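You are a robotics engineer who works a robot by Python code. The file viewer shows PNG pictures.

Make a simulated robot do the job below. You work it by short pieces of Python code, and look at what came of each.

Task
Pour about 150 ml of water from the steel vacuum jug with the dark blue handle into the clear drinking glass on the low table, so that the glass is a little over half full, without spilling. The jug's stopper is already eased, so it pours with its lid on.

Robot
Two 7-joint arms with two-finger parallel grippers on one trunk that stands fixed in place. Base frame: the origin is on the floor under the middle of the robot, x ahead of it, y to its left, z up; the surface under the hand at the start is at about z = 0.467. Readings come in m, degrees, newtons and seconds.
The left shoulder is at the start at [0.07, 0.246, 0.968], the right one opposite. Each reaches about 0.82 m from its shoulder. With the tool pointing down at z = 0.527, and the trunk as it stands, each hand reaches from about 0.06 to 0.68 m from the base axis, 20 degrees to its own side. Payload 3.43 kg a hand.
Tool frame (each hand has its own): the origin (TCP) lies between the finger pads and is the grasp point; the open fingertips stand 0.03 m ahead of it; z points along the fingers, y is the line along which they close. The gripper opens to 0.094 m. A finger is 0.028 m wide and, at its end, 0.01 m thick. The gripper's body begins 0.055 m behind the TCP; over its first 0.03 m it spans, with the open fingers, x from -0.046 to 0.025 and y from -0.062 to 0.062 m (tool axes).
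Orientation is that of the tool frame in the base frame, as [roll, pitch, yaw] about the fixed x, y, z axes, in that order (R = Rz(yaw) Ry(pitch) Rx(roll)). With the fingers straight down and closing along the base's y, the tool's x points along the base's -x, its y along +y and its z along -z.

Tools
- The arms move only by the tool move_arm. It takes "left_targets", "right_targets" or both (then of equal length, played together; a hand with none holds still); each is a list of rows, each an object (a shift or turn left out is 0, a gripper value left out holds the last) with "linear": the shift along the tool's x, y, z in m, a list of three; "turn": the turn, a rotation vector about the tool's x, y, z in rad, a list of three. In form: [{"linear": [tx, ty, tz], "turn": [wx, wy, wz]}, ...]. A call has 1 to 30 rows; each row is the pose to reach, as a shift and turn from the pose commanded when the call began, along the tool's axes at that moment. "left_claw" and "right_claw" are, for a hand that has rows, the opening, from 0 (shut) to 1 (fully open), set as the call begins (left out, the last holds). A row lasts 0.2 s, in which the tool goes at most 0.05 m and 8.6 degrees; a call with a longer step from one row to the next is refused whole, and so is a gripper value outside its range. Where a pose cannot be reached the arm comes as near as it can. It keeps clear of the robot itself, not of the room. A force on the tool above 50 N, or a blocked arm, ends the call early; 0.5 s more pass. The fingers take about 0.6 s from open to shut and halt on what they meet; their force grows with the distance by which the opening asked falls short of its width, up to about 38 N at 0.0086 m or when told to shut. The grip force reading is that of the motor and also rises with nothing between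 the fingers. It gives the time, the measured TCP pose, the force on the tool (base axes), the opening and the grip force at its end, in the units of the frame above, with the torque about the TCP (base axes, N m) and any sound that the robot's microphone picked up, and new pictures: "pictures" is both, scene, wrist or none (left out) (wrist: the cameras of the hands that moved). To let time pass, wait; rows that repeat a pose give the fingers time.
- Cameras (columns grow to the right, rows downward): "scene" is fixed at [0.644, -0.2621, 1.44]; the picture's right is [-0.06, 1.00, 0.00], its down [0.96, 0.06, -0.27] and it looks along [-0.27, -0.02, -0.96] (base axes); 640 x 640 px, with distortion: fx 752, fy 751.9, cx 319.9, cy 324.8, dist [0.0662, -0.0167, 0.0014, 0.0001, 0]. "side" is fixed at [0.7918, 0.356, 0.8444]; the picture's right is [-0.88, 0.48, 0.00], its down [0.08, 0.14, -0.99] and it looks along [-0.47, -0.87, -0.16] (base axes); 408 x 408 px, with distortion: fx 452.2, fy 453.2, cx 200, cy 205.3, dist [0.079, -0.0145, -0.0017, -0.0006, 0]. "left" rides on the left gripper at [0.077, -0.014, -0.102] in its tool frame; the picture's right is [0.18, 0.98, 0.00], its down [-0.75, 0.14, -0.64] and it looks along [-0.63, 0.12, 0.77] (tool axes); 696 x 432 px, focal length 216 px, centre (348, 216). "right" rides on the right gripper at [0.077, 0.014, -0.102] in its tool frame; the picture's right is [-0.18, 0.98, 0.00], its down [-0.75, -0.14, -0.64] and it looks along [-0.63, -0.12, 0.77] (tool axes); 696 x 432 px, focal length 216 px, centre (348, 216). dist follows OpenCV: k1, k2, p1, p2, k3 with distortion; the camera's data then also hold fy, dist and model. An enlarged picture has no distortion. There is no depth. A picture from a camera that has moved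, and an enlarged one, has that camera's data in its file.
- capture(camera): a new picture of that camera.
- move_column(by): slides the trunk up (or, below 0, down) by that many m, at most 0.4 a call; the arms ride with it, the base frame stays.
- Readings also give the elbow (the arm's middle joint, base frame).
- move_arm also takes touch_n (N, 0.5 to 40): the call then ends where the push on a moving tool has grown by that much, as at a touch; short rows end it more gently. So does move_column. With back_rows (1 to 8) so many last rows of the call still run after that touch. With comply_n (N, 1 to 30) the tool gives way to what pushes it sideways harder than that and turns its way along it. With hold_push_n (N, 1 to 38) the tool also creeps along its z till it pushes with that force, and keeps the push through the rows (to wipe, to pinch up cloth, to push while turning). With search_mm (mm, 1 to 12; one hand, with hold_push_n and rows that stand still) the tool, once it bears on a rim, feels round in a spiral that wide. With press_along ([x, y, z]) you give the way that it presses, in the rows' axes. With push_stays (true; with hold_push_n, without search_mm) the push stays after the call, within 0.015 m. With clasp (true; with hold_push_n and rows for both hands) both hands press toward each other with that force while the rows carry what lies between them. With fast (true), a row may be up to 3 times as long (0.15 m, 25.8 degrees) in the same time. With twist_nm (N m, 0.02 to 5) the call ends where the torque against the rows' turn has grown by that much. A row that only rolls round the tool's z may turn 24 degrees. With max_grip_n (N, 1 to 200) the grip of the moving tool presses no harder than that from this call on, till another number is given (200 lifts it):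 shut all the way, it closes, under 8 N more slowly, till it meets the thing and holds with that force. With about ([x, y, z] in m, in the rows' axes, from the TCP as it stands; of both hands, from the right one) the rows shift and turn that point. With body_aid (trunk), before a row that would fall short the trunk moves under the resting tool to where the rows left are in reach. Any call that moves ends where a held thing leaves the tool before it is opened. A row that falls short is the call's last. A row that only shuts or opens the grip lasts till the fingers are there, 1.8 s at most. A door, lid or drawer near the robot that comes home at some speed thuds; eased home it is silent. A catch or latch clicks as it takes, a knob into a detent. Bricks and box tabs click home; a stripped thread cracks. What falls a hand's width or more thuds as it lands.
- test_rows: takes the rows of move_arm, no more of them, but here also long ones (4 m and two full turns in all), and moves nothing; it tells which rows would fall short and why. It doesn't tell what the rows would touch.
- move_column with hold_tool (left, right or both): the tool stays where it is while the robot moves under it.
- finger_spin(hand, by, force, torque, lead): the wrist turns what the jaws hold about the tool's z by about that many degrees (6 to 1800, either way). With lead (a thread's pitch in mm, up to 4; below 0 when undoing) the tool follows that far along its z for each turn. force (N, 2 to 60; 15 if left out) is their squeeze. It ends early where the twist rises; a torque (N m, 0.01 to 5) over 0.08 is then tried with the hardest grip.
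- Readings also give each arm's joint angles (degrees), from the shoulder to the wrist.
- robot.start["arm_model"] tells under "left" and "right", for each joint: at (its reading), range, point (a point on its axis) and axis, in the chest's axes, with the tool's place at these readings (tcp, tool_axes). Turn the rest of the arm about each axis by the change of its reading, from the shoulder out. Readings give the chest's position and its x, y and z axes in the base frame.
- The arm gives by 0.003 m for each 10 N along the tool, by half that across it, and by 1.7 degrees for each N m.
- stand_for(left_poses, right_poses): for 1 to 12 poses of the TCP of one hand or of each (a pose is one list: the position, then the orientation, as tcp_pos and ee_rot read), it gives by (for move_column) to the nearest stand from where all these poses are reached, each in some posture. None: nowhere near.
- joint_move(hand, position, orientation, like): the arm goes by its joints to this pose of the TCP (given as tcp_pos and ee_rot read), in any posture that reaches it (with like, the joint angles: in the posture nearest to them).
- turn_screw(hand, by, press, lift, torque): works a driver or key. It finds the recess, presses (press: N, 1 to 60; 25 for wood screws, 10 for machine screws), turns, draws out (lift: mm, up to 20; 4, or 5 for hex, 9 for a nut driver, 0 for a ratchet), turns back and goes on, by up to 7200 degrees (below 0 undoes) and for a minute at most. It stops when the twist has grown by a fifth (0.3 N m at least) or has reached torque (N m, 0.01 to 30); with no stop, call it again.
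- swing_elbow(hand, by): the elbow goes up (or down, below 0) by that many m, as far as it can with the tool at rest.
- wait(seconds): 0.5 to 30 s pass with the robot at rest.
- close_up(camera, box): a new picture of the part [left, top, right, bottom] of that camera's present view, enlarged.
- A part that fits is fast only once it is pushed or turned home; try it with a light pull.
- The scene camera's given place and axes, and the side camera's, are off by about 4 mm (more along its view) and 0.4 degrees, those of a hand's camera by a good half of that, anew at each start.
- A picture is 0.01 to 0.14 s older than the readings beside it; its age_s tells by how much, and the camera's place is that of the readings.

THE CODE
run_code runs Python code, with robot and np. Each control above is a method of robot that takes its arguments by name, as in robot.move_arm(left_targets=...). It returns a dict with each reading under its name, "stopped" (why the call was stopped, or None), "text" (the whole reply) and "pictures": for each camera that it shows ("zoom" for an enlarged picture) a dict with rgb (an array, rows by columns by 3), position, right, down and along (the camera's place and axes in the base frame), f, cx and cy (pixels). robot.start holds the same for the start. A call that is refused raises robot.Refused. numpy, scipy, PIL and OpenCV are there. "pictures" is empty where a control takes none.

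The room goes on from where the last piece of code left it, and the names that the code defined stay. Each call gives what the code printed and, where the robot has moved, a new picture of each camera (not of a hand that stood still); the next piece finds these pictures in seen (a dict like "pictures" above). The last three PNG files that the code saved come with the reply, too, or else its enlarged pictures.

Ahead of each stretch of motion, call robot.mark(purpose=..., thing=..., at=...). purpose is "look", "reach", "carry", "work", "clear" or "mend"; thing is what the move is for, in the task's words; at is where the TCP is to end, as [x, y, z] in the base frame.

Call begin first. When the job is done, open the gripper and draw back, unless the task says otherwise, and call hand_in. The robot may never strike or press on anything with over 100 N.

Request:
begin()

```text
The code runs in /workdir/runs/start0.
t: 0.0
left_tcp_pos: [0.4159, -0.0818, 0.9175]
left_ee_rot: [180.0, 0.0, -179.9]
left_force: [-0.6, -0.9, -0.1]
left_moment: [0.01, 0.0, 0.0]
left_opening: 0.0941
left_grasp_force: 0.1
left_joint angles: [122.8, 4.3, 78.9, 86.2, 91.3, 102.6, -134.7]
left_elbow: [0.3165, 0.2394, 1.1228]
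right_tcp_pos: [0.3558, -0.4585, 0.8571]
right_ee_rot: [180.0, 0.0, 180.0]
right_force: [-0.1, 0.4, 0.4]
right_moment: [0.03, -0.01, -0.02]
right_opening: 0.094
right_grasp_force: 0.1
right_joint angles: [169.6, 5.0, -36.7, 119.9, 18.1, -56.9, -23.8]
right_elbow: [0.1449, -0.2891, 1.2463]
trunk travel left (down, up): [-0.548, 0.292]
chest position: [0.0001, -0.0014, 0.9672]
chest axes: [[1.0, 0.0002, -0.0001], [-0.0002, 1.0, 0.0002], [0.0001, -0.0002, 1.0]]
at 0 s; pictures: scene, right, left, side
```

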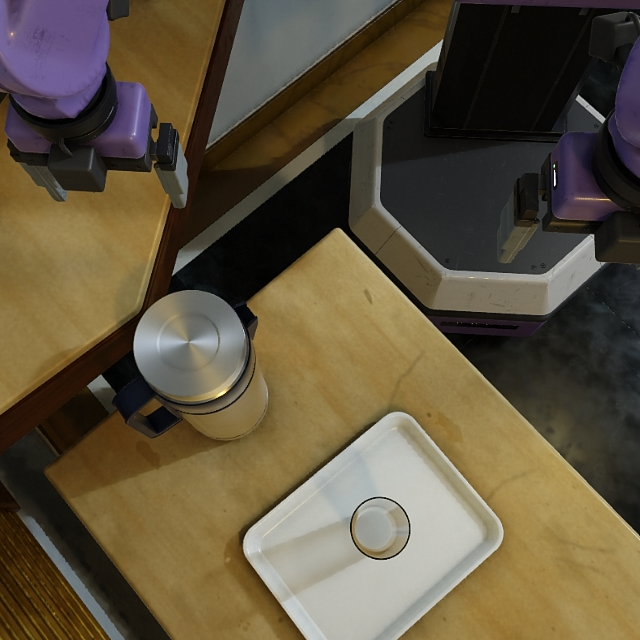

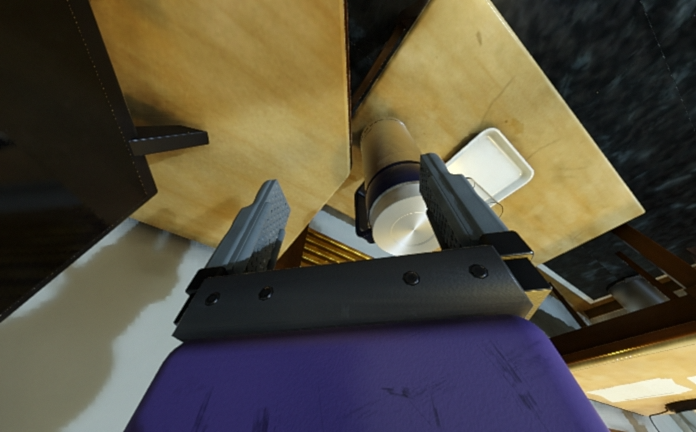

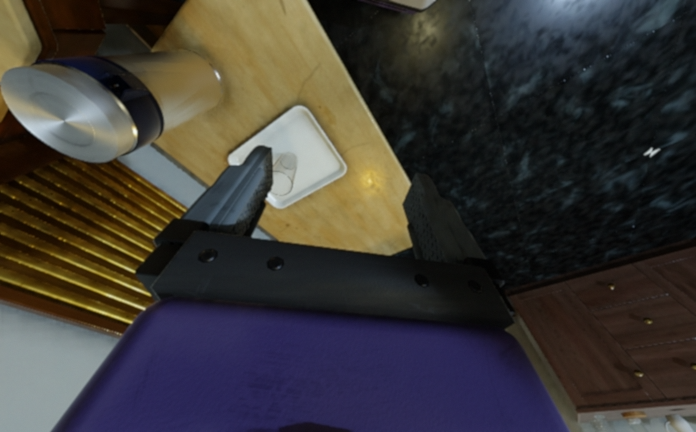

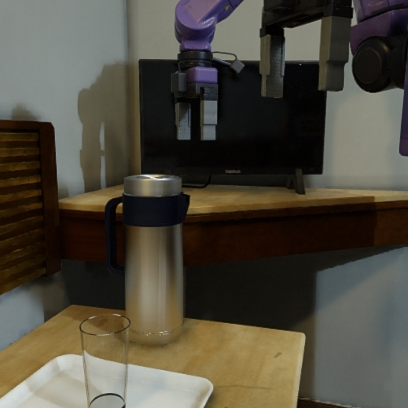

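```python
print(robot.start.keys())
print(robot.start['arm_model'])
from PIL import Image
import cv2
def save(p,name): Image.fromarray(p['rgb']).save(name)
def zoom(cam,box,name):
    r=robot.close_up(camera=cam,box=box); p=r['pictures']['zoom']; save(p,name); print({k:v for k,v in p.items() if k!='rgb'},p['rgb'].shape); return p
z1=zoom('scene',[100,270,290,460],'z1.png')
z2=zoom('side',[70,160,260,350],'z2.png')
z3=zoom('side',[50,298,160,408],'z3.png')
for k,p in robot.start['pictures'].items(): print(k,{a:b for a,b in p.items() if a!='rgb'})
```

```text
dict_keys(['stopped', 'text', 't', 'left_tcp_pos', 'left_ee_rot', 'left_force', 'left_moment', 'left_opening', 'left_grasp_force', 'left_joint angles', 'left_elbow', 'right_tcp_pos', 'right_ee_rot', 'right_force', 'right_moment', 'right_opening', 'right_grasp_force', 'right_joint angles', 'right_elbow', 'trunk travel left (down, up)', 'chest position', 'chest axes', 'pictures', 'arm_model'])
{'left': {'at': [122.81, 4.3, 78.91, 86.24, 91.29, 102.63, -134.73], 'range': [[-66.0, 170.0], [-23.0, 147.0], [-147.0, 147.0], [2.0, 144.0], [-164.0, 164.0], [-164.0, 164.0], [-172.0, 172.0]], 'point': [[0.0699, 0.1772, 0.0], [0.0699, 0.2464, 0.0], [0.1427, 0.253, 0.047], [0.3175, 0.2391, 0.1529], [0.3656, 0.1393, 0.1599], [0.4157, -0.0817, 0.1404], [0.4158, -0.0817, 0.0854]], 'axis': [[0.0, -1.0, 0.0002], [-0.5419, 0.0001, 0.8404], [-0.8381, -0.0751, -0.5404], [0.5197, 0.1916, -0.8326], [-0.2206, 0.9716, 0.0859], [0.6143, 0.6101, 0.5004], [-0.0007, 0.0002, 1.0]], 'slides': [False, False, False, False, False, False, False], 'tcp': [0.4159, -0.0817, -0.0496], 'tool_axes': [[-1.0, -0.0009, -0.0007], [-0.0009, 1.0, -0.0002], [0.0007, -0.0002, -1.0]]}, 'right': {'at': [169.6, 5.03, -36.71, 119.94, 18.13, -56.92, -23.77], 'range': [[-66.0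, 170.0], [-23.0, 147.0], [-147.0, 147.0], [2.0, 144.0], [-164.0, 164.0], [-164.0, 164.0], [-172.0, 172.0]], 'point': [[0.0699, -0.1769, 0.0001], [0.0699, -0.2461, 0.0001], [0.0855, -0.2537, 0.0852], [0.145, -0.2891, 0.278], [0.2238, -0.3508, 0.2297], [0.357, -0.4582, 0.0799], [0.357, -0.4582, 0.0249]], 'axis': [[0.0, -1.0, 0.0002], [0.9836, 0.0, -0.1804], [0.1797, -0.0876, 0.9798], [0.6007, 0.7986, -0.0388], [0.5853, -0.4723, -0.659], [-0.3483, -0.7929, -0.5], [0.0004, -0.0003, -1.0]], 'slides': [False, False, False, False, False, False, False], 'tcp': [0.357, -0.4583, -0.1101], 'tool_axes': [[-1.0, -0.0006, -0.0004], [-0.0006, 1.0, -0.0003], [0.0004, -0.0003, -1.0]]}}
{'position': array([ 0.644 , -0.2621,  1.44  ]), 'right': array([-0.0615,  0.9981,  0.    ]), 'down': array([ 0.9603,  0.0592, -0.2727]), 'along': array([-0.2722, -0.0168, -0.9621]), 'f': 2538.3, 'cx': 739.5, 'cy': 184.9, 'age_s': 0.058} (640, 640, 3)
{'position': array([0.7918, 0.356 , 0.8444]), 'right': array([-0.8775,  0.4796,  0.    ]), 'down': array([ 0.0786,  0.1438, -0.9865]), 'along': array([-0.4731, -0.8656, -0.1639]), 'f': 976.4, 'cx': 278.6, 'cy': 97.8, 'age_s': 0.059} (408, 408, 3)
{'position': array([0.7918, 0.356 , 0.8444]), 'right': array([-0.8775,  0.4796,  0.    ]), 'down': array([ 0.0786,  0.1438, -0.9865]), 'along': array([-0.4731, -0.8656, -0.1639]), 'f': 1694.2, 'cx': 555.6, 'cy': -341.5, 'age_s': 0.059} (408, 408, 3)
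scene {'position': array([ 0.644 , -0.2621,  1.44  ]), 'right': array([-0.0615,  0.9981,  0.    ]), 'down': array([ 0.9603,  0.0592, -0.2727]), 'along': array([-0.2722, -0.0168, -0.9621]), 'f': 752.0, 'cx': 319.9, 'cy': 324.8, 'fy': 751.9, 'dist': array([ 0.0662, -0.0167,  0.0014,  0.0001,  0.    ]), 'model': 'radial', 'age_s': 0.058}
right {'position': array([ 0.2796, -0.4434,  0.9597]), 'right': array([1.827e-01, 9.832e-01, 8.000e-04]), 'down': array([ 0.7528, -0.1404,  0.643 ]), 'along': array([ 0.6323, -0.1169, -0.7658]), 'f': 215.8, 'cx': 348.0, 'cy': 216.0, 'age_s': 0.035}
left {'position': array([ 0.3403, -0.0966,  1.0194]), 'right': array([-1.841e-01,  9.829e-01, -7.000e-04]), 'down': array([0.7534, 0.1416, 0.6421]), 'along': array([ 0.6312,  0.1177, -0.7666]), 'f': 215.8, 'cx': 348.0, 'cy': 216.0, 'age_s': 0.052}
side {'position': array([0.7918, 0.356 , 0.8444]), 'right': array([-0.8775,  0.4796,  0.    ]), 'down': array([ 0.0786,  0.1438, -0.9865]), 'along': array([-0.4731, -0.8656, -0.1639]), 'f': 452.2, 'cx': 200.0, 'cy': 205.3, 'fy': 453.2, 'dist': array([ 0.079 , -0.0145, -0.0017, -0.0006,  0.    ]), 'model': 'radial', 'age_s': 0.059}
at 0 s; pictures: z1.png, z2.png, z3.png
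```

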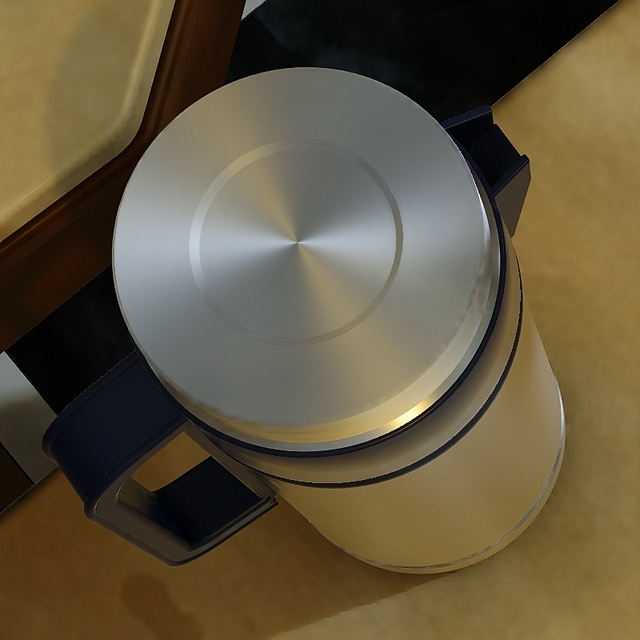

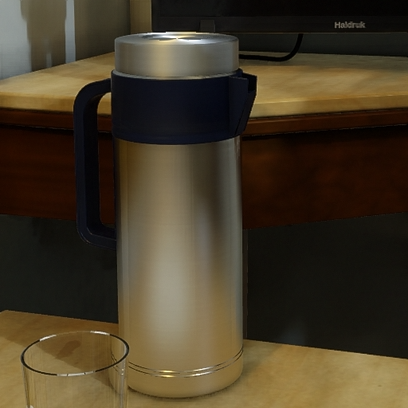

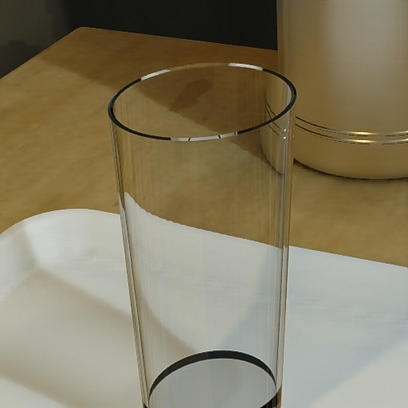

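```python
def zoomb(cam,box,name,gamma=1.0,scale=1):
    r=robot.close_up(camera=cam,box=box); p=r['pictures']['zoom']
    im=(255*(p['rgb']/255.)**gamma).astype(np.uint8)
    if scale!=1: im=cv2.resize(im,None,fx=scale,fy=scale,interpolation=cv2.INTER_CUBIC)
    Image.fromarray(im).save(name); p=dict(p); p['scale']=scale; return p
z4=zoomb('scene',[335,483,425,573],'z4.png')
z5=zoomb('side',[90,185,180,275],'z5.png',0.5,2)
z6=zoomb('side',[135,165,203,233],'z6.png',0.5,2)
```

```text
at 0 s; pictures: z4.png, z5.png, z6.png
```

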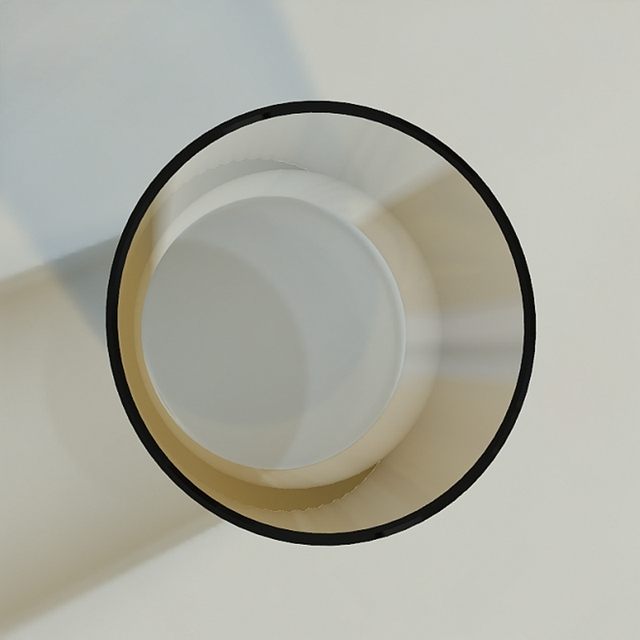

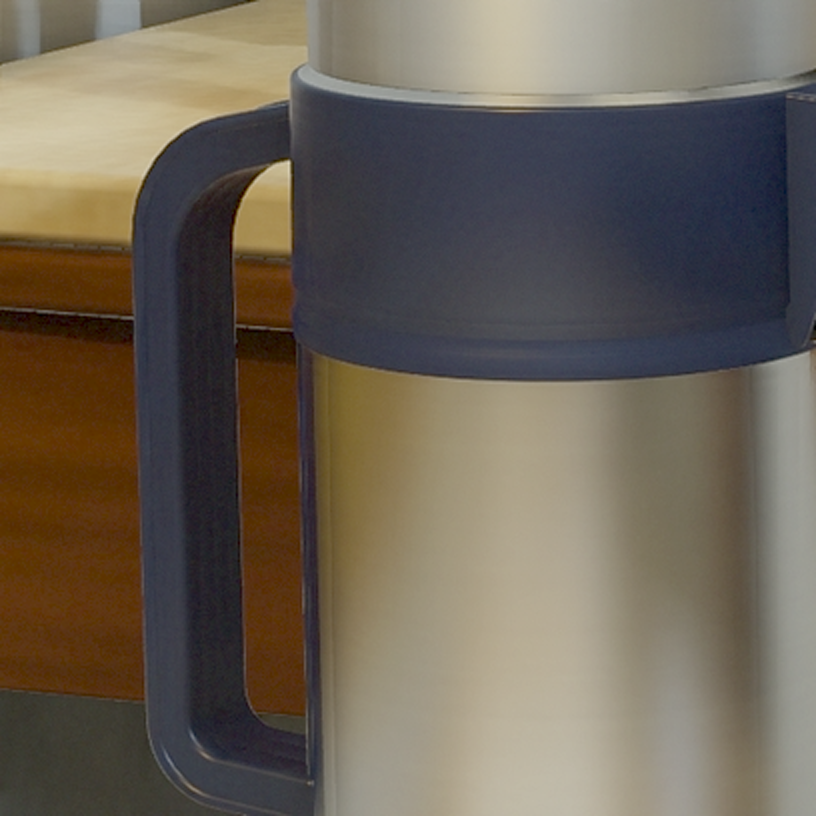

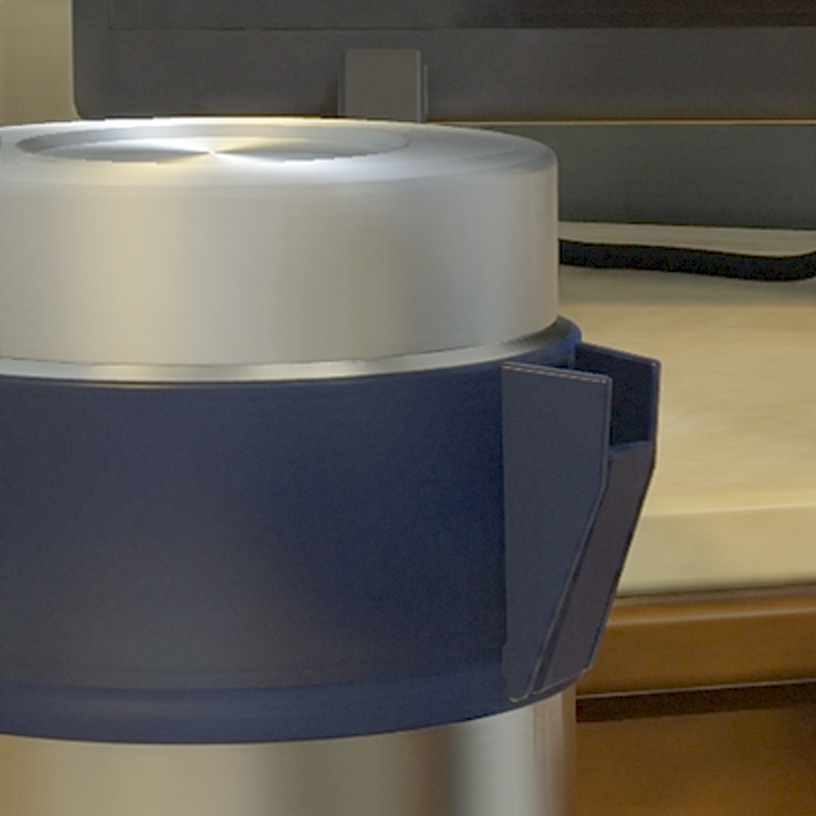

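```python
z7=zoomb('left',[0,20,240,180],'z7.png',0.6)
z8=zoomb('right',[320,105,480,265],'z8.png',0.6,2)
z9=zoomb('scene',[100,360,200,460],'z9.png',0.5)
print(z7['rgb'].shape,z8['rgb'].shape)
```

```text
(432, 696, 3) (432, 696, 3)
at 0 s; pictures: z7.png, z8.png, z9.png
```

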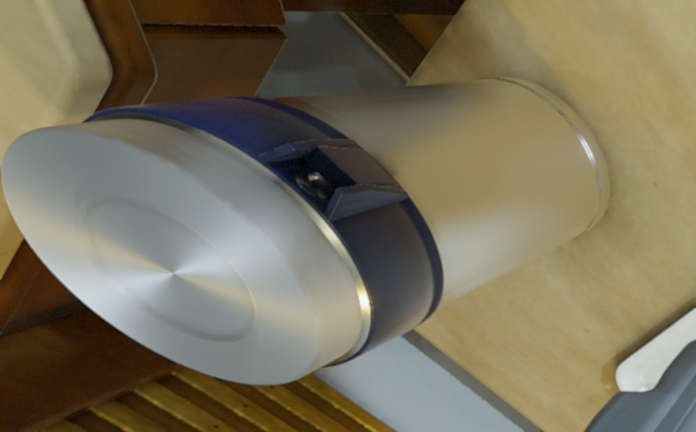

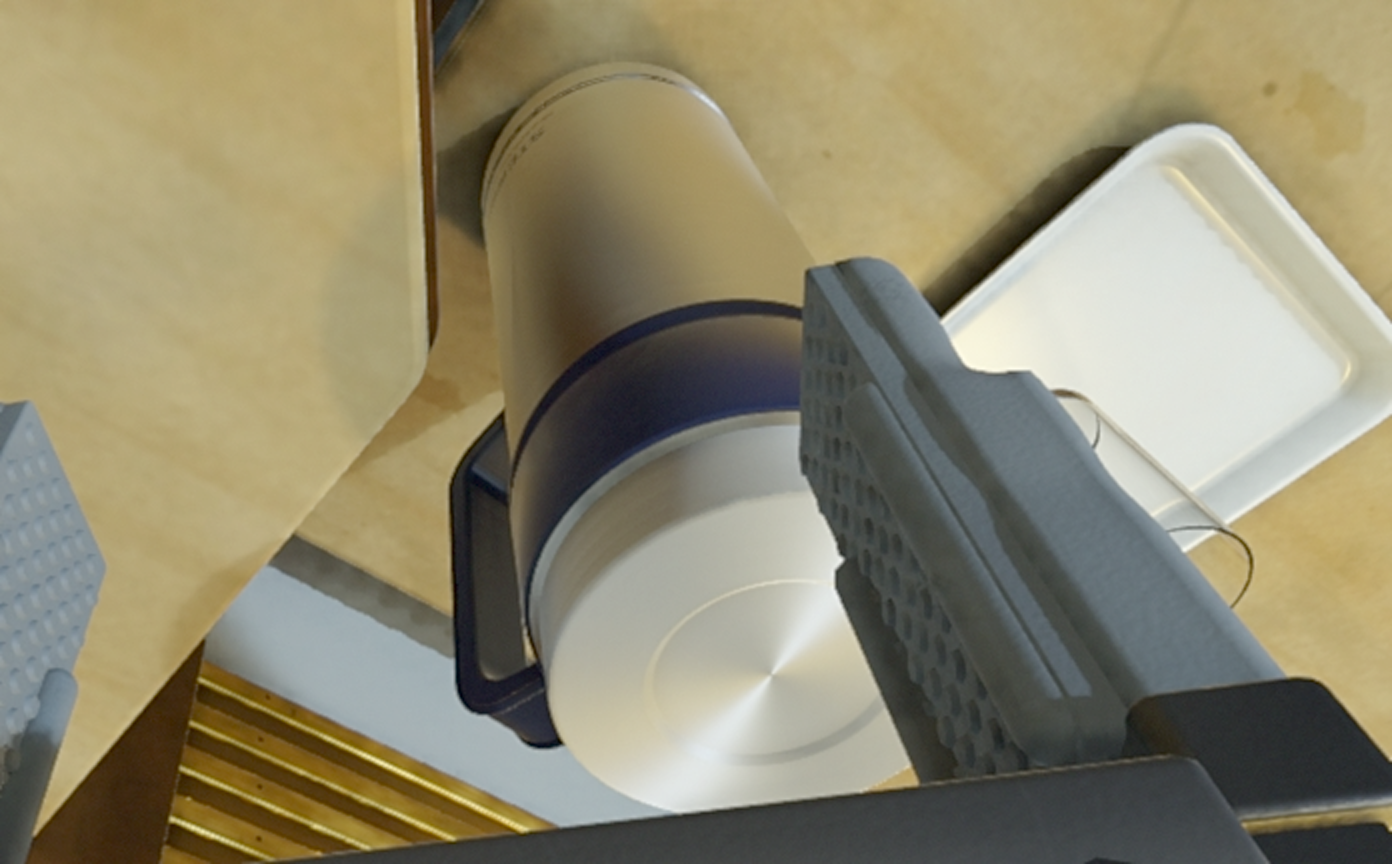

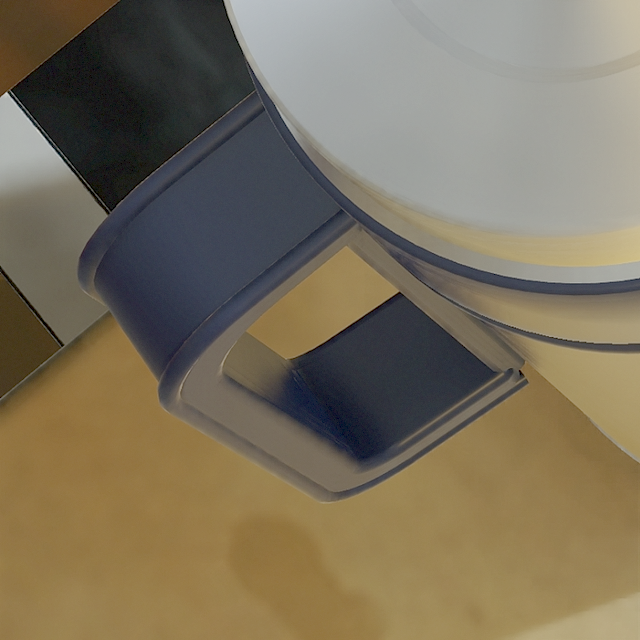

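```python
from scipy.spatial.transform import Rotation as Rot
from scipy.optimize import least_squares
np.set_printoptions(precision=4,suppress=True,linewidth=150)
def ray(p,u,v):
    s=p.get('scale',1)
    u=(u+0.5)/s-0.5; v=(v+0.5)/s-0.5
    if 'dist' in p:
        K=np.array([[p['f'],0,p['cx']],[0,p['fy'],p['cy']],[0,0,1]])
        x,y=cv2.undistortPoints(np.array([[[u,v]]],float),K,np.array(p['dist']))[0,0]
    else:
        x=(u-p['cx'])/p['f']; y=(v-p['cy'])/p['f']
    d=np.array(p['along'])+x*np.array(p['right'])+y*np.array(p['down'])
    return np.array(p['position']),d/np.linalg.norm(d)
def proj(p,P):
    P=np.atleast_2d(P)-np.array(p['position'])
    z=P@p['along']; x=P@p['right']/z; y=P@p['down']/z
    fy=p.get('fy',p['f'])
    if 'dist' in p:
        k1,k2,p1,p2,k3=p['dist']; r2=x*x+y*y; g=1+k1*r2+k2*r2*r2
        x,y=x*g+2*p1*x*y+p2*(r2+2*x*x), y*g+p1*(r2+2*y*y)+2*p2*x*y
    s=p.get('scale',1)
    return (np.c_[p['cx']+p['f']*x,p['cy']+fy*y]+0.5)*s-0.5
def tri(*obs):
    A=np.zeros((3,3));b=np.zeros(3);rs=[ray(*o) for o in obs]
    for o,d in rs:
        M=np.eye(3)-np.outer(d,d);A+=M;b+=M@o
    P=np.linalg.solve(A,b)
    return P,np.array([np.linalg.norm(np.cross(P-o,d)) for o,d in rs])
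def onz(p,u,v,z):
    o,d=ray(p,u,v); return o+d*(z-o[2])/d[2]
S=robot.start['pictures']
print('lid c',tri((z1,298,242),(z6,213,152),(z7,174,273),(z8,772,675)))
print('lid c',tri((z1,298,242),(z6,213,152)))
print('lid c',tri((z7,174,273),(z8,772,675)))
print('spout near',tri((z1,527,157),(z6,609,379),(z7,340,188)))
print('spout far',tri((z1,490,106),(z6,659,362),(z7,296,144)))
print('lip',tri((z1,508,141),(z6,632,444)))
print('handle bottom',tri((z9,526,378),(z5,315,815)))
print('handle top inner at body',tri((z9,360,226),(z5,290,160)))
print('glass rim',tri((z4,321,322),(z3,202,102)))
print('table corner',tri((S['scene'],339,227),(S['side'],305,334)))
print('table corner',tri((S['scene'],44,471),(S['side'],72,305)))
print('desk corner',tri((z1,135,140),(z8,428,365)))
```

```text
lid c (array([ 0.476 , -0.3966,  0.7624]), array([0.0021, 0.0028, 0.004 , 0.003 ]))
lid c (array([ 0.4767, -0.3952,  0.7602]), array([0.0011, 0.0011]))
lid c (array([ 0.473 , -0.3967,  0.7668]), array([0.002, 0.002]))
spout near (array([ 0.4379, -0.3399,  0.7309]), array([0.0032, 0.0018, 0.0035]))
spout far (array([ 0.4235, -0.3515,  0.7308]), array([0.0025, 0.002 , 0.0027]))
lip (array([ 0.4322, -0.3445,  0.7198]), array([0.0014, 0.0014]))
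handle bottom (array([ 0.5226, -0.4281,  0.5766]), array([0.0011, 0.0011]))
handle top inner at body (array([ 0.5218, -0.4301,  0.7136]), array([0.0025, 0.0025]))
glass rim (array([ 0.6296, -0.198 ,  0.5923]), array([0.0013, 0.0013]))
table corner (array([ 0.225 , -0.2621,  0.4624]), array([0.0016, 0.0016]))
table corner (array([ 0.5811, -0.6158,  0.4641]), array([0.0001, 0.0001]))
desk corner (array([ 0.4275, -0.4657,  0.6841]), array([0.0018, 0.0018]))
at 0 s; pictures: none, as the robot has not moved
```

```python
f1=zoomb('side',[245,0,365,120],'f1.png',0.5,2)
f2=zoomb('side',[145,40,255,150],'f2.png',0.5,2)
f3=zoomb('scene',[0,60,200,260],'f3.png',0.6,1)
```

```text
at 0 s; pictures: f1.png, f2.png, f3.png
```

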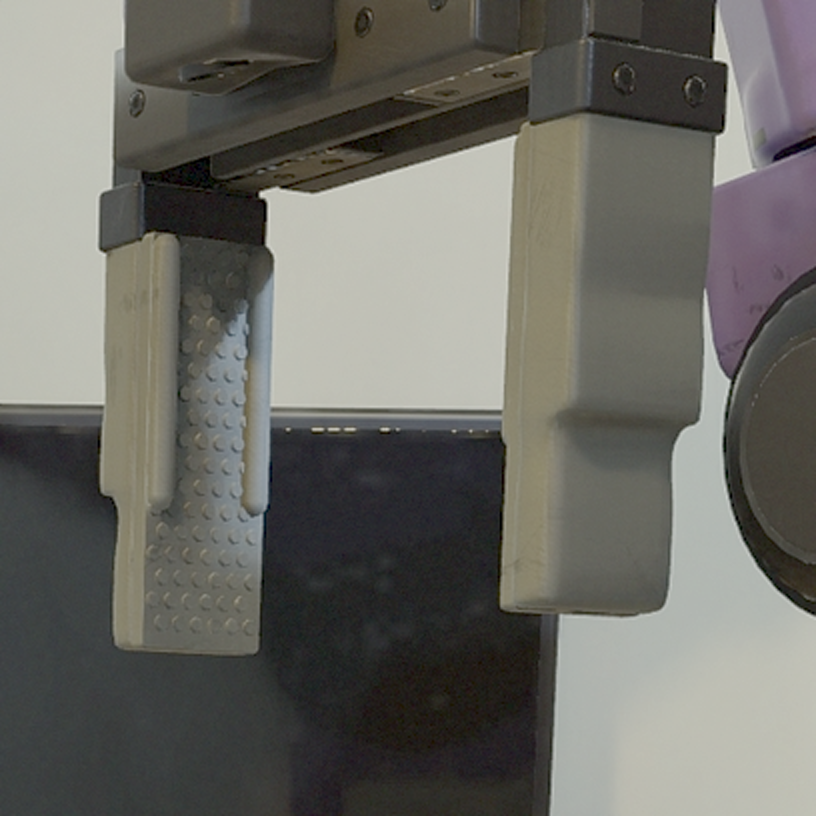

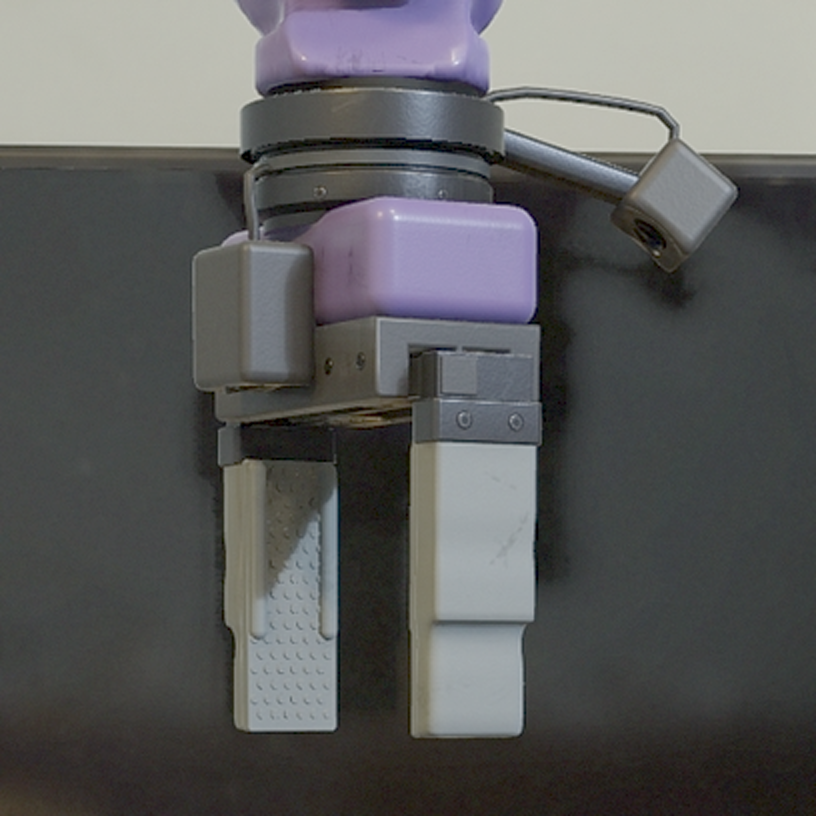

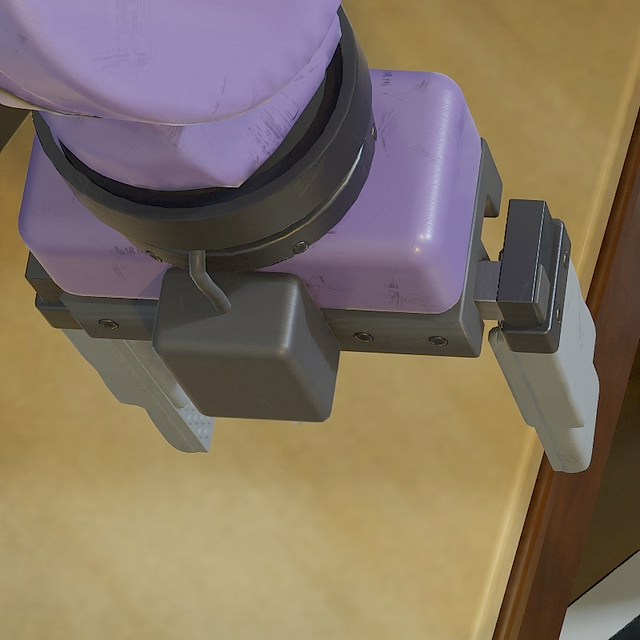

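```python
def pose(r,h='right'):
    return np.array(r[h+'_tcp_pos']),Rot.from_euler('xyz',r[h+'_ee_rot'],degrees=True).as_matrix()
pR,RR=pose(robot.start); pL,RL=pose(robot.start,'left')
for nm,(p,R),cams in [('R',(pR,RR),dict(f2=f2,f3=f3,z8=z8)),('L',(pL,RL),dict(f1=f1,scene=S['scene']))]:
    pts=np.array([[sx*.014,sy*.047,.03] for sy in(-1,1) for sx in(-1,1)])
    for k,c in cams.items(): print(nm,k,proj(c,p+pts@R.T).round(0).tolist())
f4=zoomb('scene',[470,170,580,280],'f4.png',0.6,1)
print(proj(f4,pL+pts@RL.T).round(0).tolist())
f5=zoomb('scene',[205,280,285,360],'f5.png',0.45,1)
f6=zoomb('side',[105,290,195,380],'f6.png',0.6,2)
```

```text
R f2 [[256.0, 722.0], [344.0, 721.0], [416.0, 728.0], [510.0, 727.0]]
R f3 [[202.0, 446.0], [217.0, 354.0], [541.0, 465.0], [552.0, 373.0]]
R z8 [[102.0, 539.0], [24.0, 366.0], [775.0, 436.0], [778.0, 235.0]]
L f1 [[148.0, 639.0], [266.0, 644.0], [501.0, 602.0], [629.0, 609.0]]
L scene [[508.0, 265.0], [508.0, 231.0], [631.0, 271.0], [630.0, 237.0]]
[[223.0, 549.0], [221.0, 355.0], [929.0, 589.0], [918.0, 394.0]]
at 0 s; pictures: f4.png, f5.png, f6.png
```

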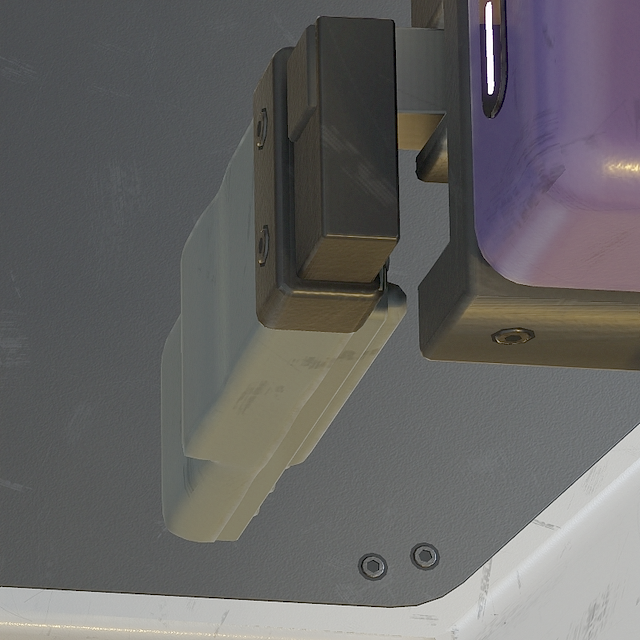

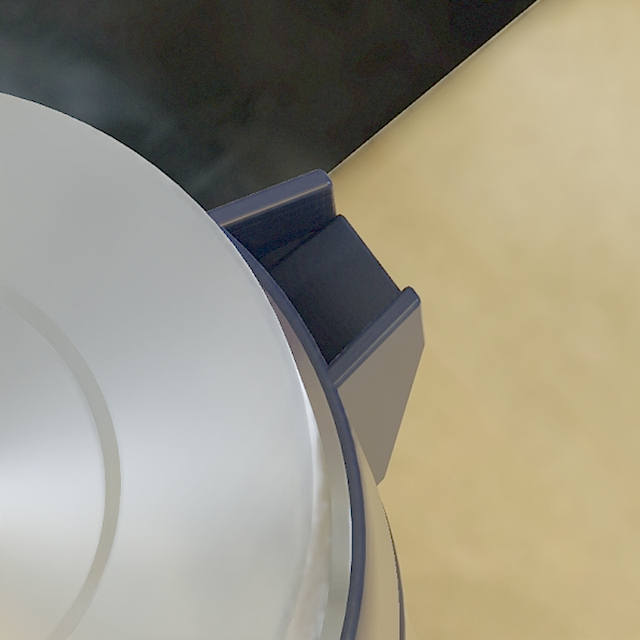

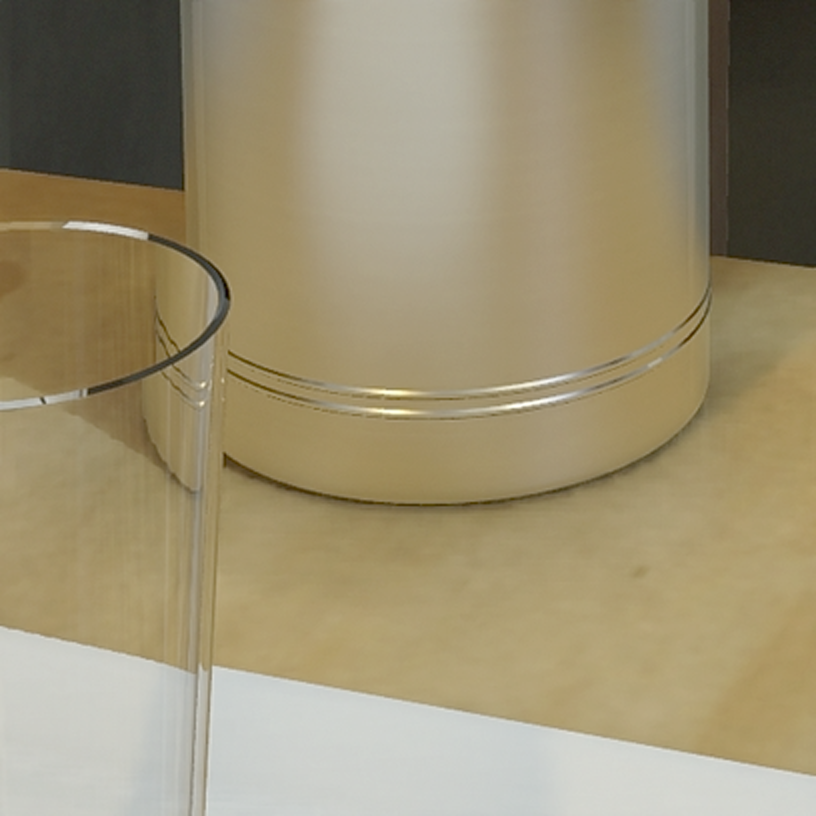

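```python
CAM={'scene':0,'side':1,'right':2,'left':3}
def corr(p,cam,c,Rt=None):
    q=dict(p); i=CAM[cam]; d=c[6*i:6*i+6]
    B=np.c_[p['right'],p['down'],p['along']]
    B2=B@Rot.from_rotvec(d[3:]).as_matrix()
    q['position']=np.array(p['position'])+B@d[:3]; q['right'],q['down'],q['along']=B2.T
    return q
def tip(p,R,sx,sy): return p+R@np.array([sx*.014,sy*.0477,.03])
known=[('side',f2,250,731,tip(pR,RR,-1,-1)),('side',f2,338,730,tip(pR,RR,1,-1)),('side',f2,411,737,tip(pR,RR,-1,1)),
('side',f1,143,651,tip(pL,RL,-1,-1)),('side',f1,259,655,tip(pL,RL,1,-1)),('side',f1,499,611,tip(pL,RL,-1,1)),
('scene',f3,209,452,tip(pR,RR,-1,-1)),('scene',f3,553,470,tip(pR,RR,-1,1)),('scene',f4,237,541,tip(pL,RL,-1,-1)),
('right',z8,806,268,tip(pR,RR,1,1)),('right',z8,801,470,tip(pR,RR,-1,1)),('right',z8,30,402,tip(pR,RR,1,-1)),('right',z8,105,570,tip(pR,RR,-1,-1)),
('left',S['left'],271,148,tip(pL,RL,1,-1)),('left',S['left'],413,175,tip(pL,RL,1,1))]
names=['jx','jy','az','zl','sr','sw','sz','lr','lz','rb','rc','zc','zt','gx','gy','gz','gr','rl','hw','hzb','hzi','ho','hi']
x0=dict(jx=.476,jy=-.396,az=np.radians(132),zl=.761,sr=.068,sw=.01,sz=.731,lr=.068,lz=.72,rb=.052,rc=.054,zc=.68,zt=.467,gx=.63,gy=-.198,gz=.592,gr=.033,rl=.05,hw=.013,hzb=.577,hzi=.714,ho=.095,hi=.083)
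def J(m,r,t,z):
    a=m['az']; return np.array([m['jx']+r*np.cos(a)-t*np.sin(a),m['jy']+r*np.sin(a)+t*np.cos(a),z])
def rayres(c,cam,p,u,v,P):
    q=corr(p,cam,c); o,d=ray(q,u,v); e=(P-o)-d*((P-o)@d); return [e@q['right'],e@q['down']]
def vline(c,cam,p,u,v,xy):
    o,d=ray(corr(p,cam,c),u,v); n=np.array([-d[1],d[0]]); n/=np.linalg.norm(n); return (np.array(xy[:2])-o[:2])@n
def circ(c,cam,p,u,v,x,y,z,r):
    o,d=ray(corr(p,cam,c),u,v); 
    P=o+d*(z-o[2])/d[2]; e=P[:2]-[x,y]; rr=np.linalg.norm(e); t=np.array([-e[1],e[0],0])/rr
    n=np.cross(t,d); n/=np.linalg.norm(n); return (rr-r)*abs(n[:2]@e/rr)
extra=[]
def res(x,show=False):
    c=x[:24]; m=dict(zip(names,x[24:])); r=[]
    for cam,p,u,v,P in known: r+=[e*0.6 for e in rayres(c,cam,p,u,v,P)]
    for o in [('scene',z1,298,242),('side',z6,213,152),('left',z7,174,273),('right',z8,772,675)]: r+=rayres(c,*o,J(m,0,0,m['zl']))
    for o in [('scene',f5,415,292),('side',z6,609,378),('left',z7,340,188)]: r+=rayres(c,*o,J(m,m['sr'],-m['sw'],m['sz']))
    for o in [('scene',f5,326,172),('side',z6,657,362),('left',z7,296,144)]: r+=rayres(c,*o,J(m,m['sr'],m['sw'],m['sz']))
    for o in [('scene',f5,378,262),('side',z6,630,443)]: r+=rayres(c,*o,J(m,m['lr'],0,m['lz']))
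    jc=[m['jx'],m['jy']]
    for o in [('side',f6,181,20),('side',f6,710,200),('side',z6,577,780),('right',z8,495,320),('right',z8,780,205),('left',z7,420,86),('left',z7,520,266),('scene',z1,545,350),('scene',z1,310,521)]: r.append(abs(vline(c,*o,jc))-m['rb'])
    for o in [('side',z5,308,30),('side',z6,558,250)]: r.append(abs(vline(c,*o,jc))-m['rl'])
    for o in [('side',z5,570,380),('side',z5,340,360),('side',z6,200,743),('side',z6,480,720),('scene',z1,330,488),('scene',z1,470,427),('scene',z1,522,320),('right',z8,740,299),('right',z8,600,343),('left',z7,442,275)]: r.append(circ(c,*o,*jc,m['zc'],m['rc']))
    r.append(circ(c,'side',f6,440,504,*jc,m['zt'],m['rb']-.003)*.5)
    r.append((m['zt']-.467)*.3)
    for o in [('scene',z4,107,315),('scene',z4,536,328),('scene',z4,318,100),('scene',z4,326,545),('side',z3,108,110),('side',z3,297,95),('side',z3,200,63),('side',z3,195,142)]: r.append(circ(c,*o,m['gx'],m['gy'],m['gz'],m['gr']))
    for a,b in [((339,227),(305,334)),((44,471),(72,305))]:
        r+=[e*.2 for e in rayres(c,'side',S['side'],*b,onz(corr(S['scene'],'scene',c),*a,m['zt']-.001))]
    # handle
    for o in [('side',z5,134,260),('side',z5,145,680),('scene',z9,250,461)]: r.append(.7*vline(c,*o,J(m,-m['ho'],-m['hw'],0)))
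    for o in [('side',z5,178,260),('side',z5,188,680),('scene',z9,290,418)]: r.append(.7*vline(c,*o,J(m,-m['hi'],-m['hw'],0)))
    for o in [('side',z5,233,260),('side',z5,244,680),('right',z8,472,580)]: r.append(.7*vline(c,*o,J(m,-m['hi'],m['hw'],0)))
    for o in [('right',z8,453,580)]: r.append(.7*vline(c,*o,J(m,-m['ho'],m['hw'],0)))
    for o in [('scene',z9,526,378),('side',z5,315,815)]: r+=[e*.3 for e in rayres(c,*o,J(m,-m['rb'],-m['hw'],m['hzb']))]
    for o in [('scene',z9,360,226),('side',z5,290,160)]: r+=[e*.1 for e in rayres(c,*o,J(m,-m['rc'],-m['hw'],m['hzi']))]
    for f in extra: r+=f(c,m)
    r=np.array(r)/.0004
    if show: print((r*.4).round(1))
    sg=np.array([.004,.004,.006,.007,.007,.007]); sg=np.r_[sg,sg,sg*.55,sg*.55]
    return np.r_[r,c/sg]
sol=least_squares(res,np.r_[np.zeros(24),[x0[n] for n in names]],x_scale=.01,loss='soft_l1',f_scale=2)
C=sol.x[:24]; M=dict(zip(names,sol.x[24:])); res(sol.x,True)
print(C.reshape(4,6)); sd=np.sqrt(np.diag(np.linalg.inv(sol.jac.T@sol.jac)))[24:]
print({k:(round(v,4),round(s,4)) for (k,v),s in zip(M.items(),sd)},np.degrees(M['az']))
```

```text
[-0.2 -0.1 -0.2 -0.1  0.2 -0.1 -0.2 -0.2 -0.1 -0.1  0.   0.1 -0.   0.1 -0.   0.   0.1  0.3 -0.1 -0.1 -0.2 -0.3 -0.  -0.2  0.2  0.   0.3 -0.1  0.2
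 -0.5 -0.1  0.   0.1 -0.2  0.  -0.7  0.   0.2  0.2 -0.2  0.2  0.4  0.   0.6  0.2  0.2  0.4  0.3 -0.8  0.7 -0.4 -0.2  0.2  0.1  0.1  0.3  0.2 -0.1
 -0.1 -0.4 -0.1 -0.  -0.1 -0.1  0.1 -0.1 -0.  -0.   0.4  0.3 -0.4  0.3  0.1 -0.  -0.5 -0.  -0.2 -0.1 -0.1 -0.1 -0.  -0.   0.1  0.5  0.4 -0.  -0.3
 -0.1 -0.2  0.1 -0.2  0.   0.4  0.  -0.  -0.1 -0.2  0.2 -0.1  0.1 -0.4  0.5  0.   0.   0.1  0.2 -0. ]
[[-0.0014  0.0024  0.0003  0.0045 -0.0025  0.0054]
 [ 0.0003 -0.0003  0.0006  0.0023  0.0017 -0.0023]
 [-0.0018 -0.0045  0.0016 -0.001  -0.0002  0.0002]
 [ 0.0049  0.0002 -0.001   0.0016  0.0026 -0.0092]]
{'jx': (np.float64(0.4748), np.float64(0.0004)), 'jy': (np.float64(-0.398), np.float64(0.0004)), 'az': (np.float64(2.2745), np.float64(0.0041)), 'zl': (np.float64(0.7617), np.float64(0.0005)), 'sr': (np.float64(0.0684), np.float64(0.0003)), 'sw': (np.float64(0.0095), np.float64(0.0003)), 'sz': (np.float64(0.7318), np.float64(0.0005)), 'lr': (np.float64(0.0677), np.float64(0.0004)), 'lz': (np.float64(0.7212), np.float64(0.0006)), 'rb': (np.float64(0.0539), np.float64(0.0002)), 'rc': (np.float64(0.0551), np.float64(0.0003)), 'zc': (np.float64(0.6827), np.float64(0.0006)), 'zt': (np.float64(0.4663), np.float64(0.001)), 'gx': (np.float64(0.6272), np.float64(0.0009)), 'gy': (np.float64(-0.2024), np.float64(0.0007)), 'gz': (np.float64(0.5923), np.float64(0.001)), 'gr': (np.float64(0.0328), np.float64(0.0002)), 'rl': (np.float64(0.0515), np.float64(0.0003)), 'hw': (np.float64(0.0113), np.float64(0.0005)), 'hzb': (np.float64(0.5769), np.float64(0.0016)), 'hzi': (np.float64(0.7147), np.float64(0.0039)), 'ho': (np.float64(0.0957), np.float64(0.0005)), 'hi': (np.float64(0.0857), np.float64(0.0004))} 130.32197864177053
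at 0 s; pictures: none, as the robot has not moved
```

```python
cc=lambda p,cam: corr(p,cam,C)
a=M['az']; er=np.array([np.cos(a),np.sin(a),0]); et=np.array([-np.sin(a),np.cos(a),0]); ez=np.array([0,0,1.]); J0=J(M,0,0,0)
def onplane(p,u,v,P0,n):
    o,d=ray(p,u,v); return o+d*((P0-o)@n)/(d@n)
for uv in [(289,100),(260,108),(210,119),(175,140),(148,175),(134,220),(147,730),(165,775),(200,803),(250,815),(290,160),(240,168),(200,195),(178,240),(190,730),(230,770)]:
    P=onplane(cc(z5,'side'),*uv,J(M,0,-M['hw'],0),et); print(uv,round((P-J0)@er,4),round(P[2],4))
# handle width from above
for uv in [(256,93),(360,226),(80,270),(160,400)]:
  for z in(.724,.705):
    P=onz(cc(z9,'scene'),*uv,z); print('top',uv,z,round((P-J0)@er,4),round((P-J0)@et,4))
# spout profile
for uv in [(503,365),(609,378),(607,478),(520,700)]:
    P=onplane(cc(z6,'side'),*uv,J(M,0,-M['sw'],0),et); print('spout',uv,round((P-J0)@er,4),round(P[2],4))
n=J0-np.r_[z6['position'][:2],0]; n/=np.linalg.norm(n)
for uv in [(557,155),(410,138),(582,335)]:
    P=onplane(cc(z6,'side'),*uv,J0,n); print('lid',np.linalg.norm((P-J0)[:2]),P[2])
print('desk corner',tri((cc(z1,'scene'),135,140),(cc(z8,'right'),428,365)))
sc=cc(S['scene'],'scene'); sd_=cc(S['side'],'side'); rc=cc(S['right'],'right'); lc=cc(S['left'],'left')
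for uv in [(228,0),(140,312),(0,413)]: print('desk',onz(sc,*uv,.684))
for uv in [(339,227),(44,471),(170,638),(638,535)]: print('table',onz(sc,*uv,.466))
for uv in [(398,411),(503,535),(243,540),(305,638)]: print('tray',onz(sc,*uv,.482))
print('tv foot',tri((rc,208,138),(sd_,303,194)))
print('tv corner',tri((rc,157,192),(sd_,141,174)))
print('slats',[onz(sd_,*uv,.684) for uv in [(60,200),(130,184)]])
print('slat corner',[onz(sc,18,512,z) for z in(.5,.6,.7,.85)],[onz(sc,108,636,z) for z in(.5,.6,.7,.85)])
g1=zoomb('side',[70,340,138,408],'g1.png',0.8,2)
g2=zoomb('side',[0,100,220,320],'g2.png',0.5,2)
g3=zoomb('scene',[0,380,260,640],'g3.png',0.5,1)
```

```text
(289, 100) -0.0578 0.7266
(260, 108) -0.0646 0.7246
(210, 119) -0.0764 0.7217
(175, 140) -0.0848 0.7169
(148, 175) -0.0915 0.7092
(134, 220) -0.0952 0.6996
(147, 730) -0.096 0.5905
(165, 775) -0.0919 0.5811
(200, 803) -0.0836 0.576
(250, 815) -0.0715 0.5748
(290, 160) -0.0579 0.7143
(240, 168) -0.0697 0.712
(200, 195) -0.0793 0.7058
(178, 240) -0.0848 0.6961
(190, 730) -0.0855 0.5916
(230, 770) -0.0761 0.584
top (256, 93) 0.724 -0.0552 0.0134
top (256, 93) 0.705 -0.0565 0.0195
top (360, 226) 0.724 -0.054 -0.0131
top (360, 226) 0.705 -0.0552 -0.0077
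top (80, 270) 0.724 -0.0912 0.0066
top (80, 270) 0.705 -0.0934 0.0126
top (160, 400) 0.724 -0.0923 -0.0171
top (160, 400) 0.705 -0.0945 -0.0117
spout (503, 365) 0.0514 0.7332
spout (609, 378) 0.0681 0.7322
spout (607, 478) 0.0678 0.7175
spout (520, 700) 0.0538 0.6835
lid 0.05154824039680312 0.7606577455236794
lid 0.029406305123605064 0.76340380101868
lid 0.055237449776332784 0.7331899972480073
desk corner (array([ 0.4246, -0.4685,  0.6819]), array([0.0003, 0.0003]))
desk [ 0.037  -0.4097  0.684 ]
desk [ 0.4257 -0.4676  0.684 ]
desk [ 0.5386 -0.5931  0.684 ]
table [ 0.2229 -0.2646  0.466 ]
table [ 0.5777 -0.6203  0.466 ]
table [ 0.7629 -0.4389  0.466 ]
table [0.6122 0.1215 0.466 ]
tray [ 0.4801 -0.1765  0.482 ]
tray [ 0.6237 -0.0457  0.482 ]
tray [ 0.6483 -0.3607  0.482 ]
tray [ 0.7527 -0.2785  0.482 ]
tv foot (array([ 0.2281, -0.4354,  0.7879]), array([0.1276, 0.1276]))
tv corner (array([ 0.3788, -0.6988,  0.7379]), array([0.0013, 0.0013]))
slats [array([ 0.5721, -0.7219,  0.684 ]), array([ 0.316 , -0.9557,  0.684 ])]
slat corner [array([ 0.6294, -0.6305,  0.5   ]), array([ 0.6312, -0.5914,  0.6   ]), array([ 0.633 , -0.5523,  0.7   ]), array([ 0.6357, -0.4936,  0.85  ])] [array([ 0.7601, -0.5037,  0.5   ]), array([ 0.748 , -0.4781,  0.6   ]), array([ 0.7359, -0.4525,  0.7   ]), array([ 0.7177, -0.4142,  0.85  ])]
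at 0 s; pictures: g1.png, g2.png, g3.png
```

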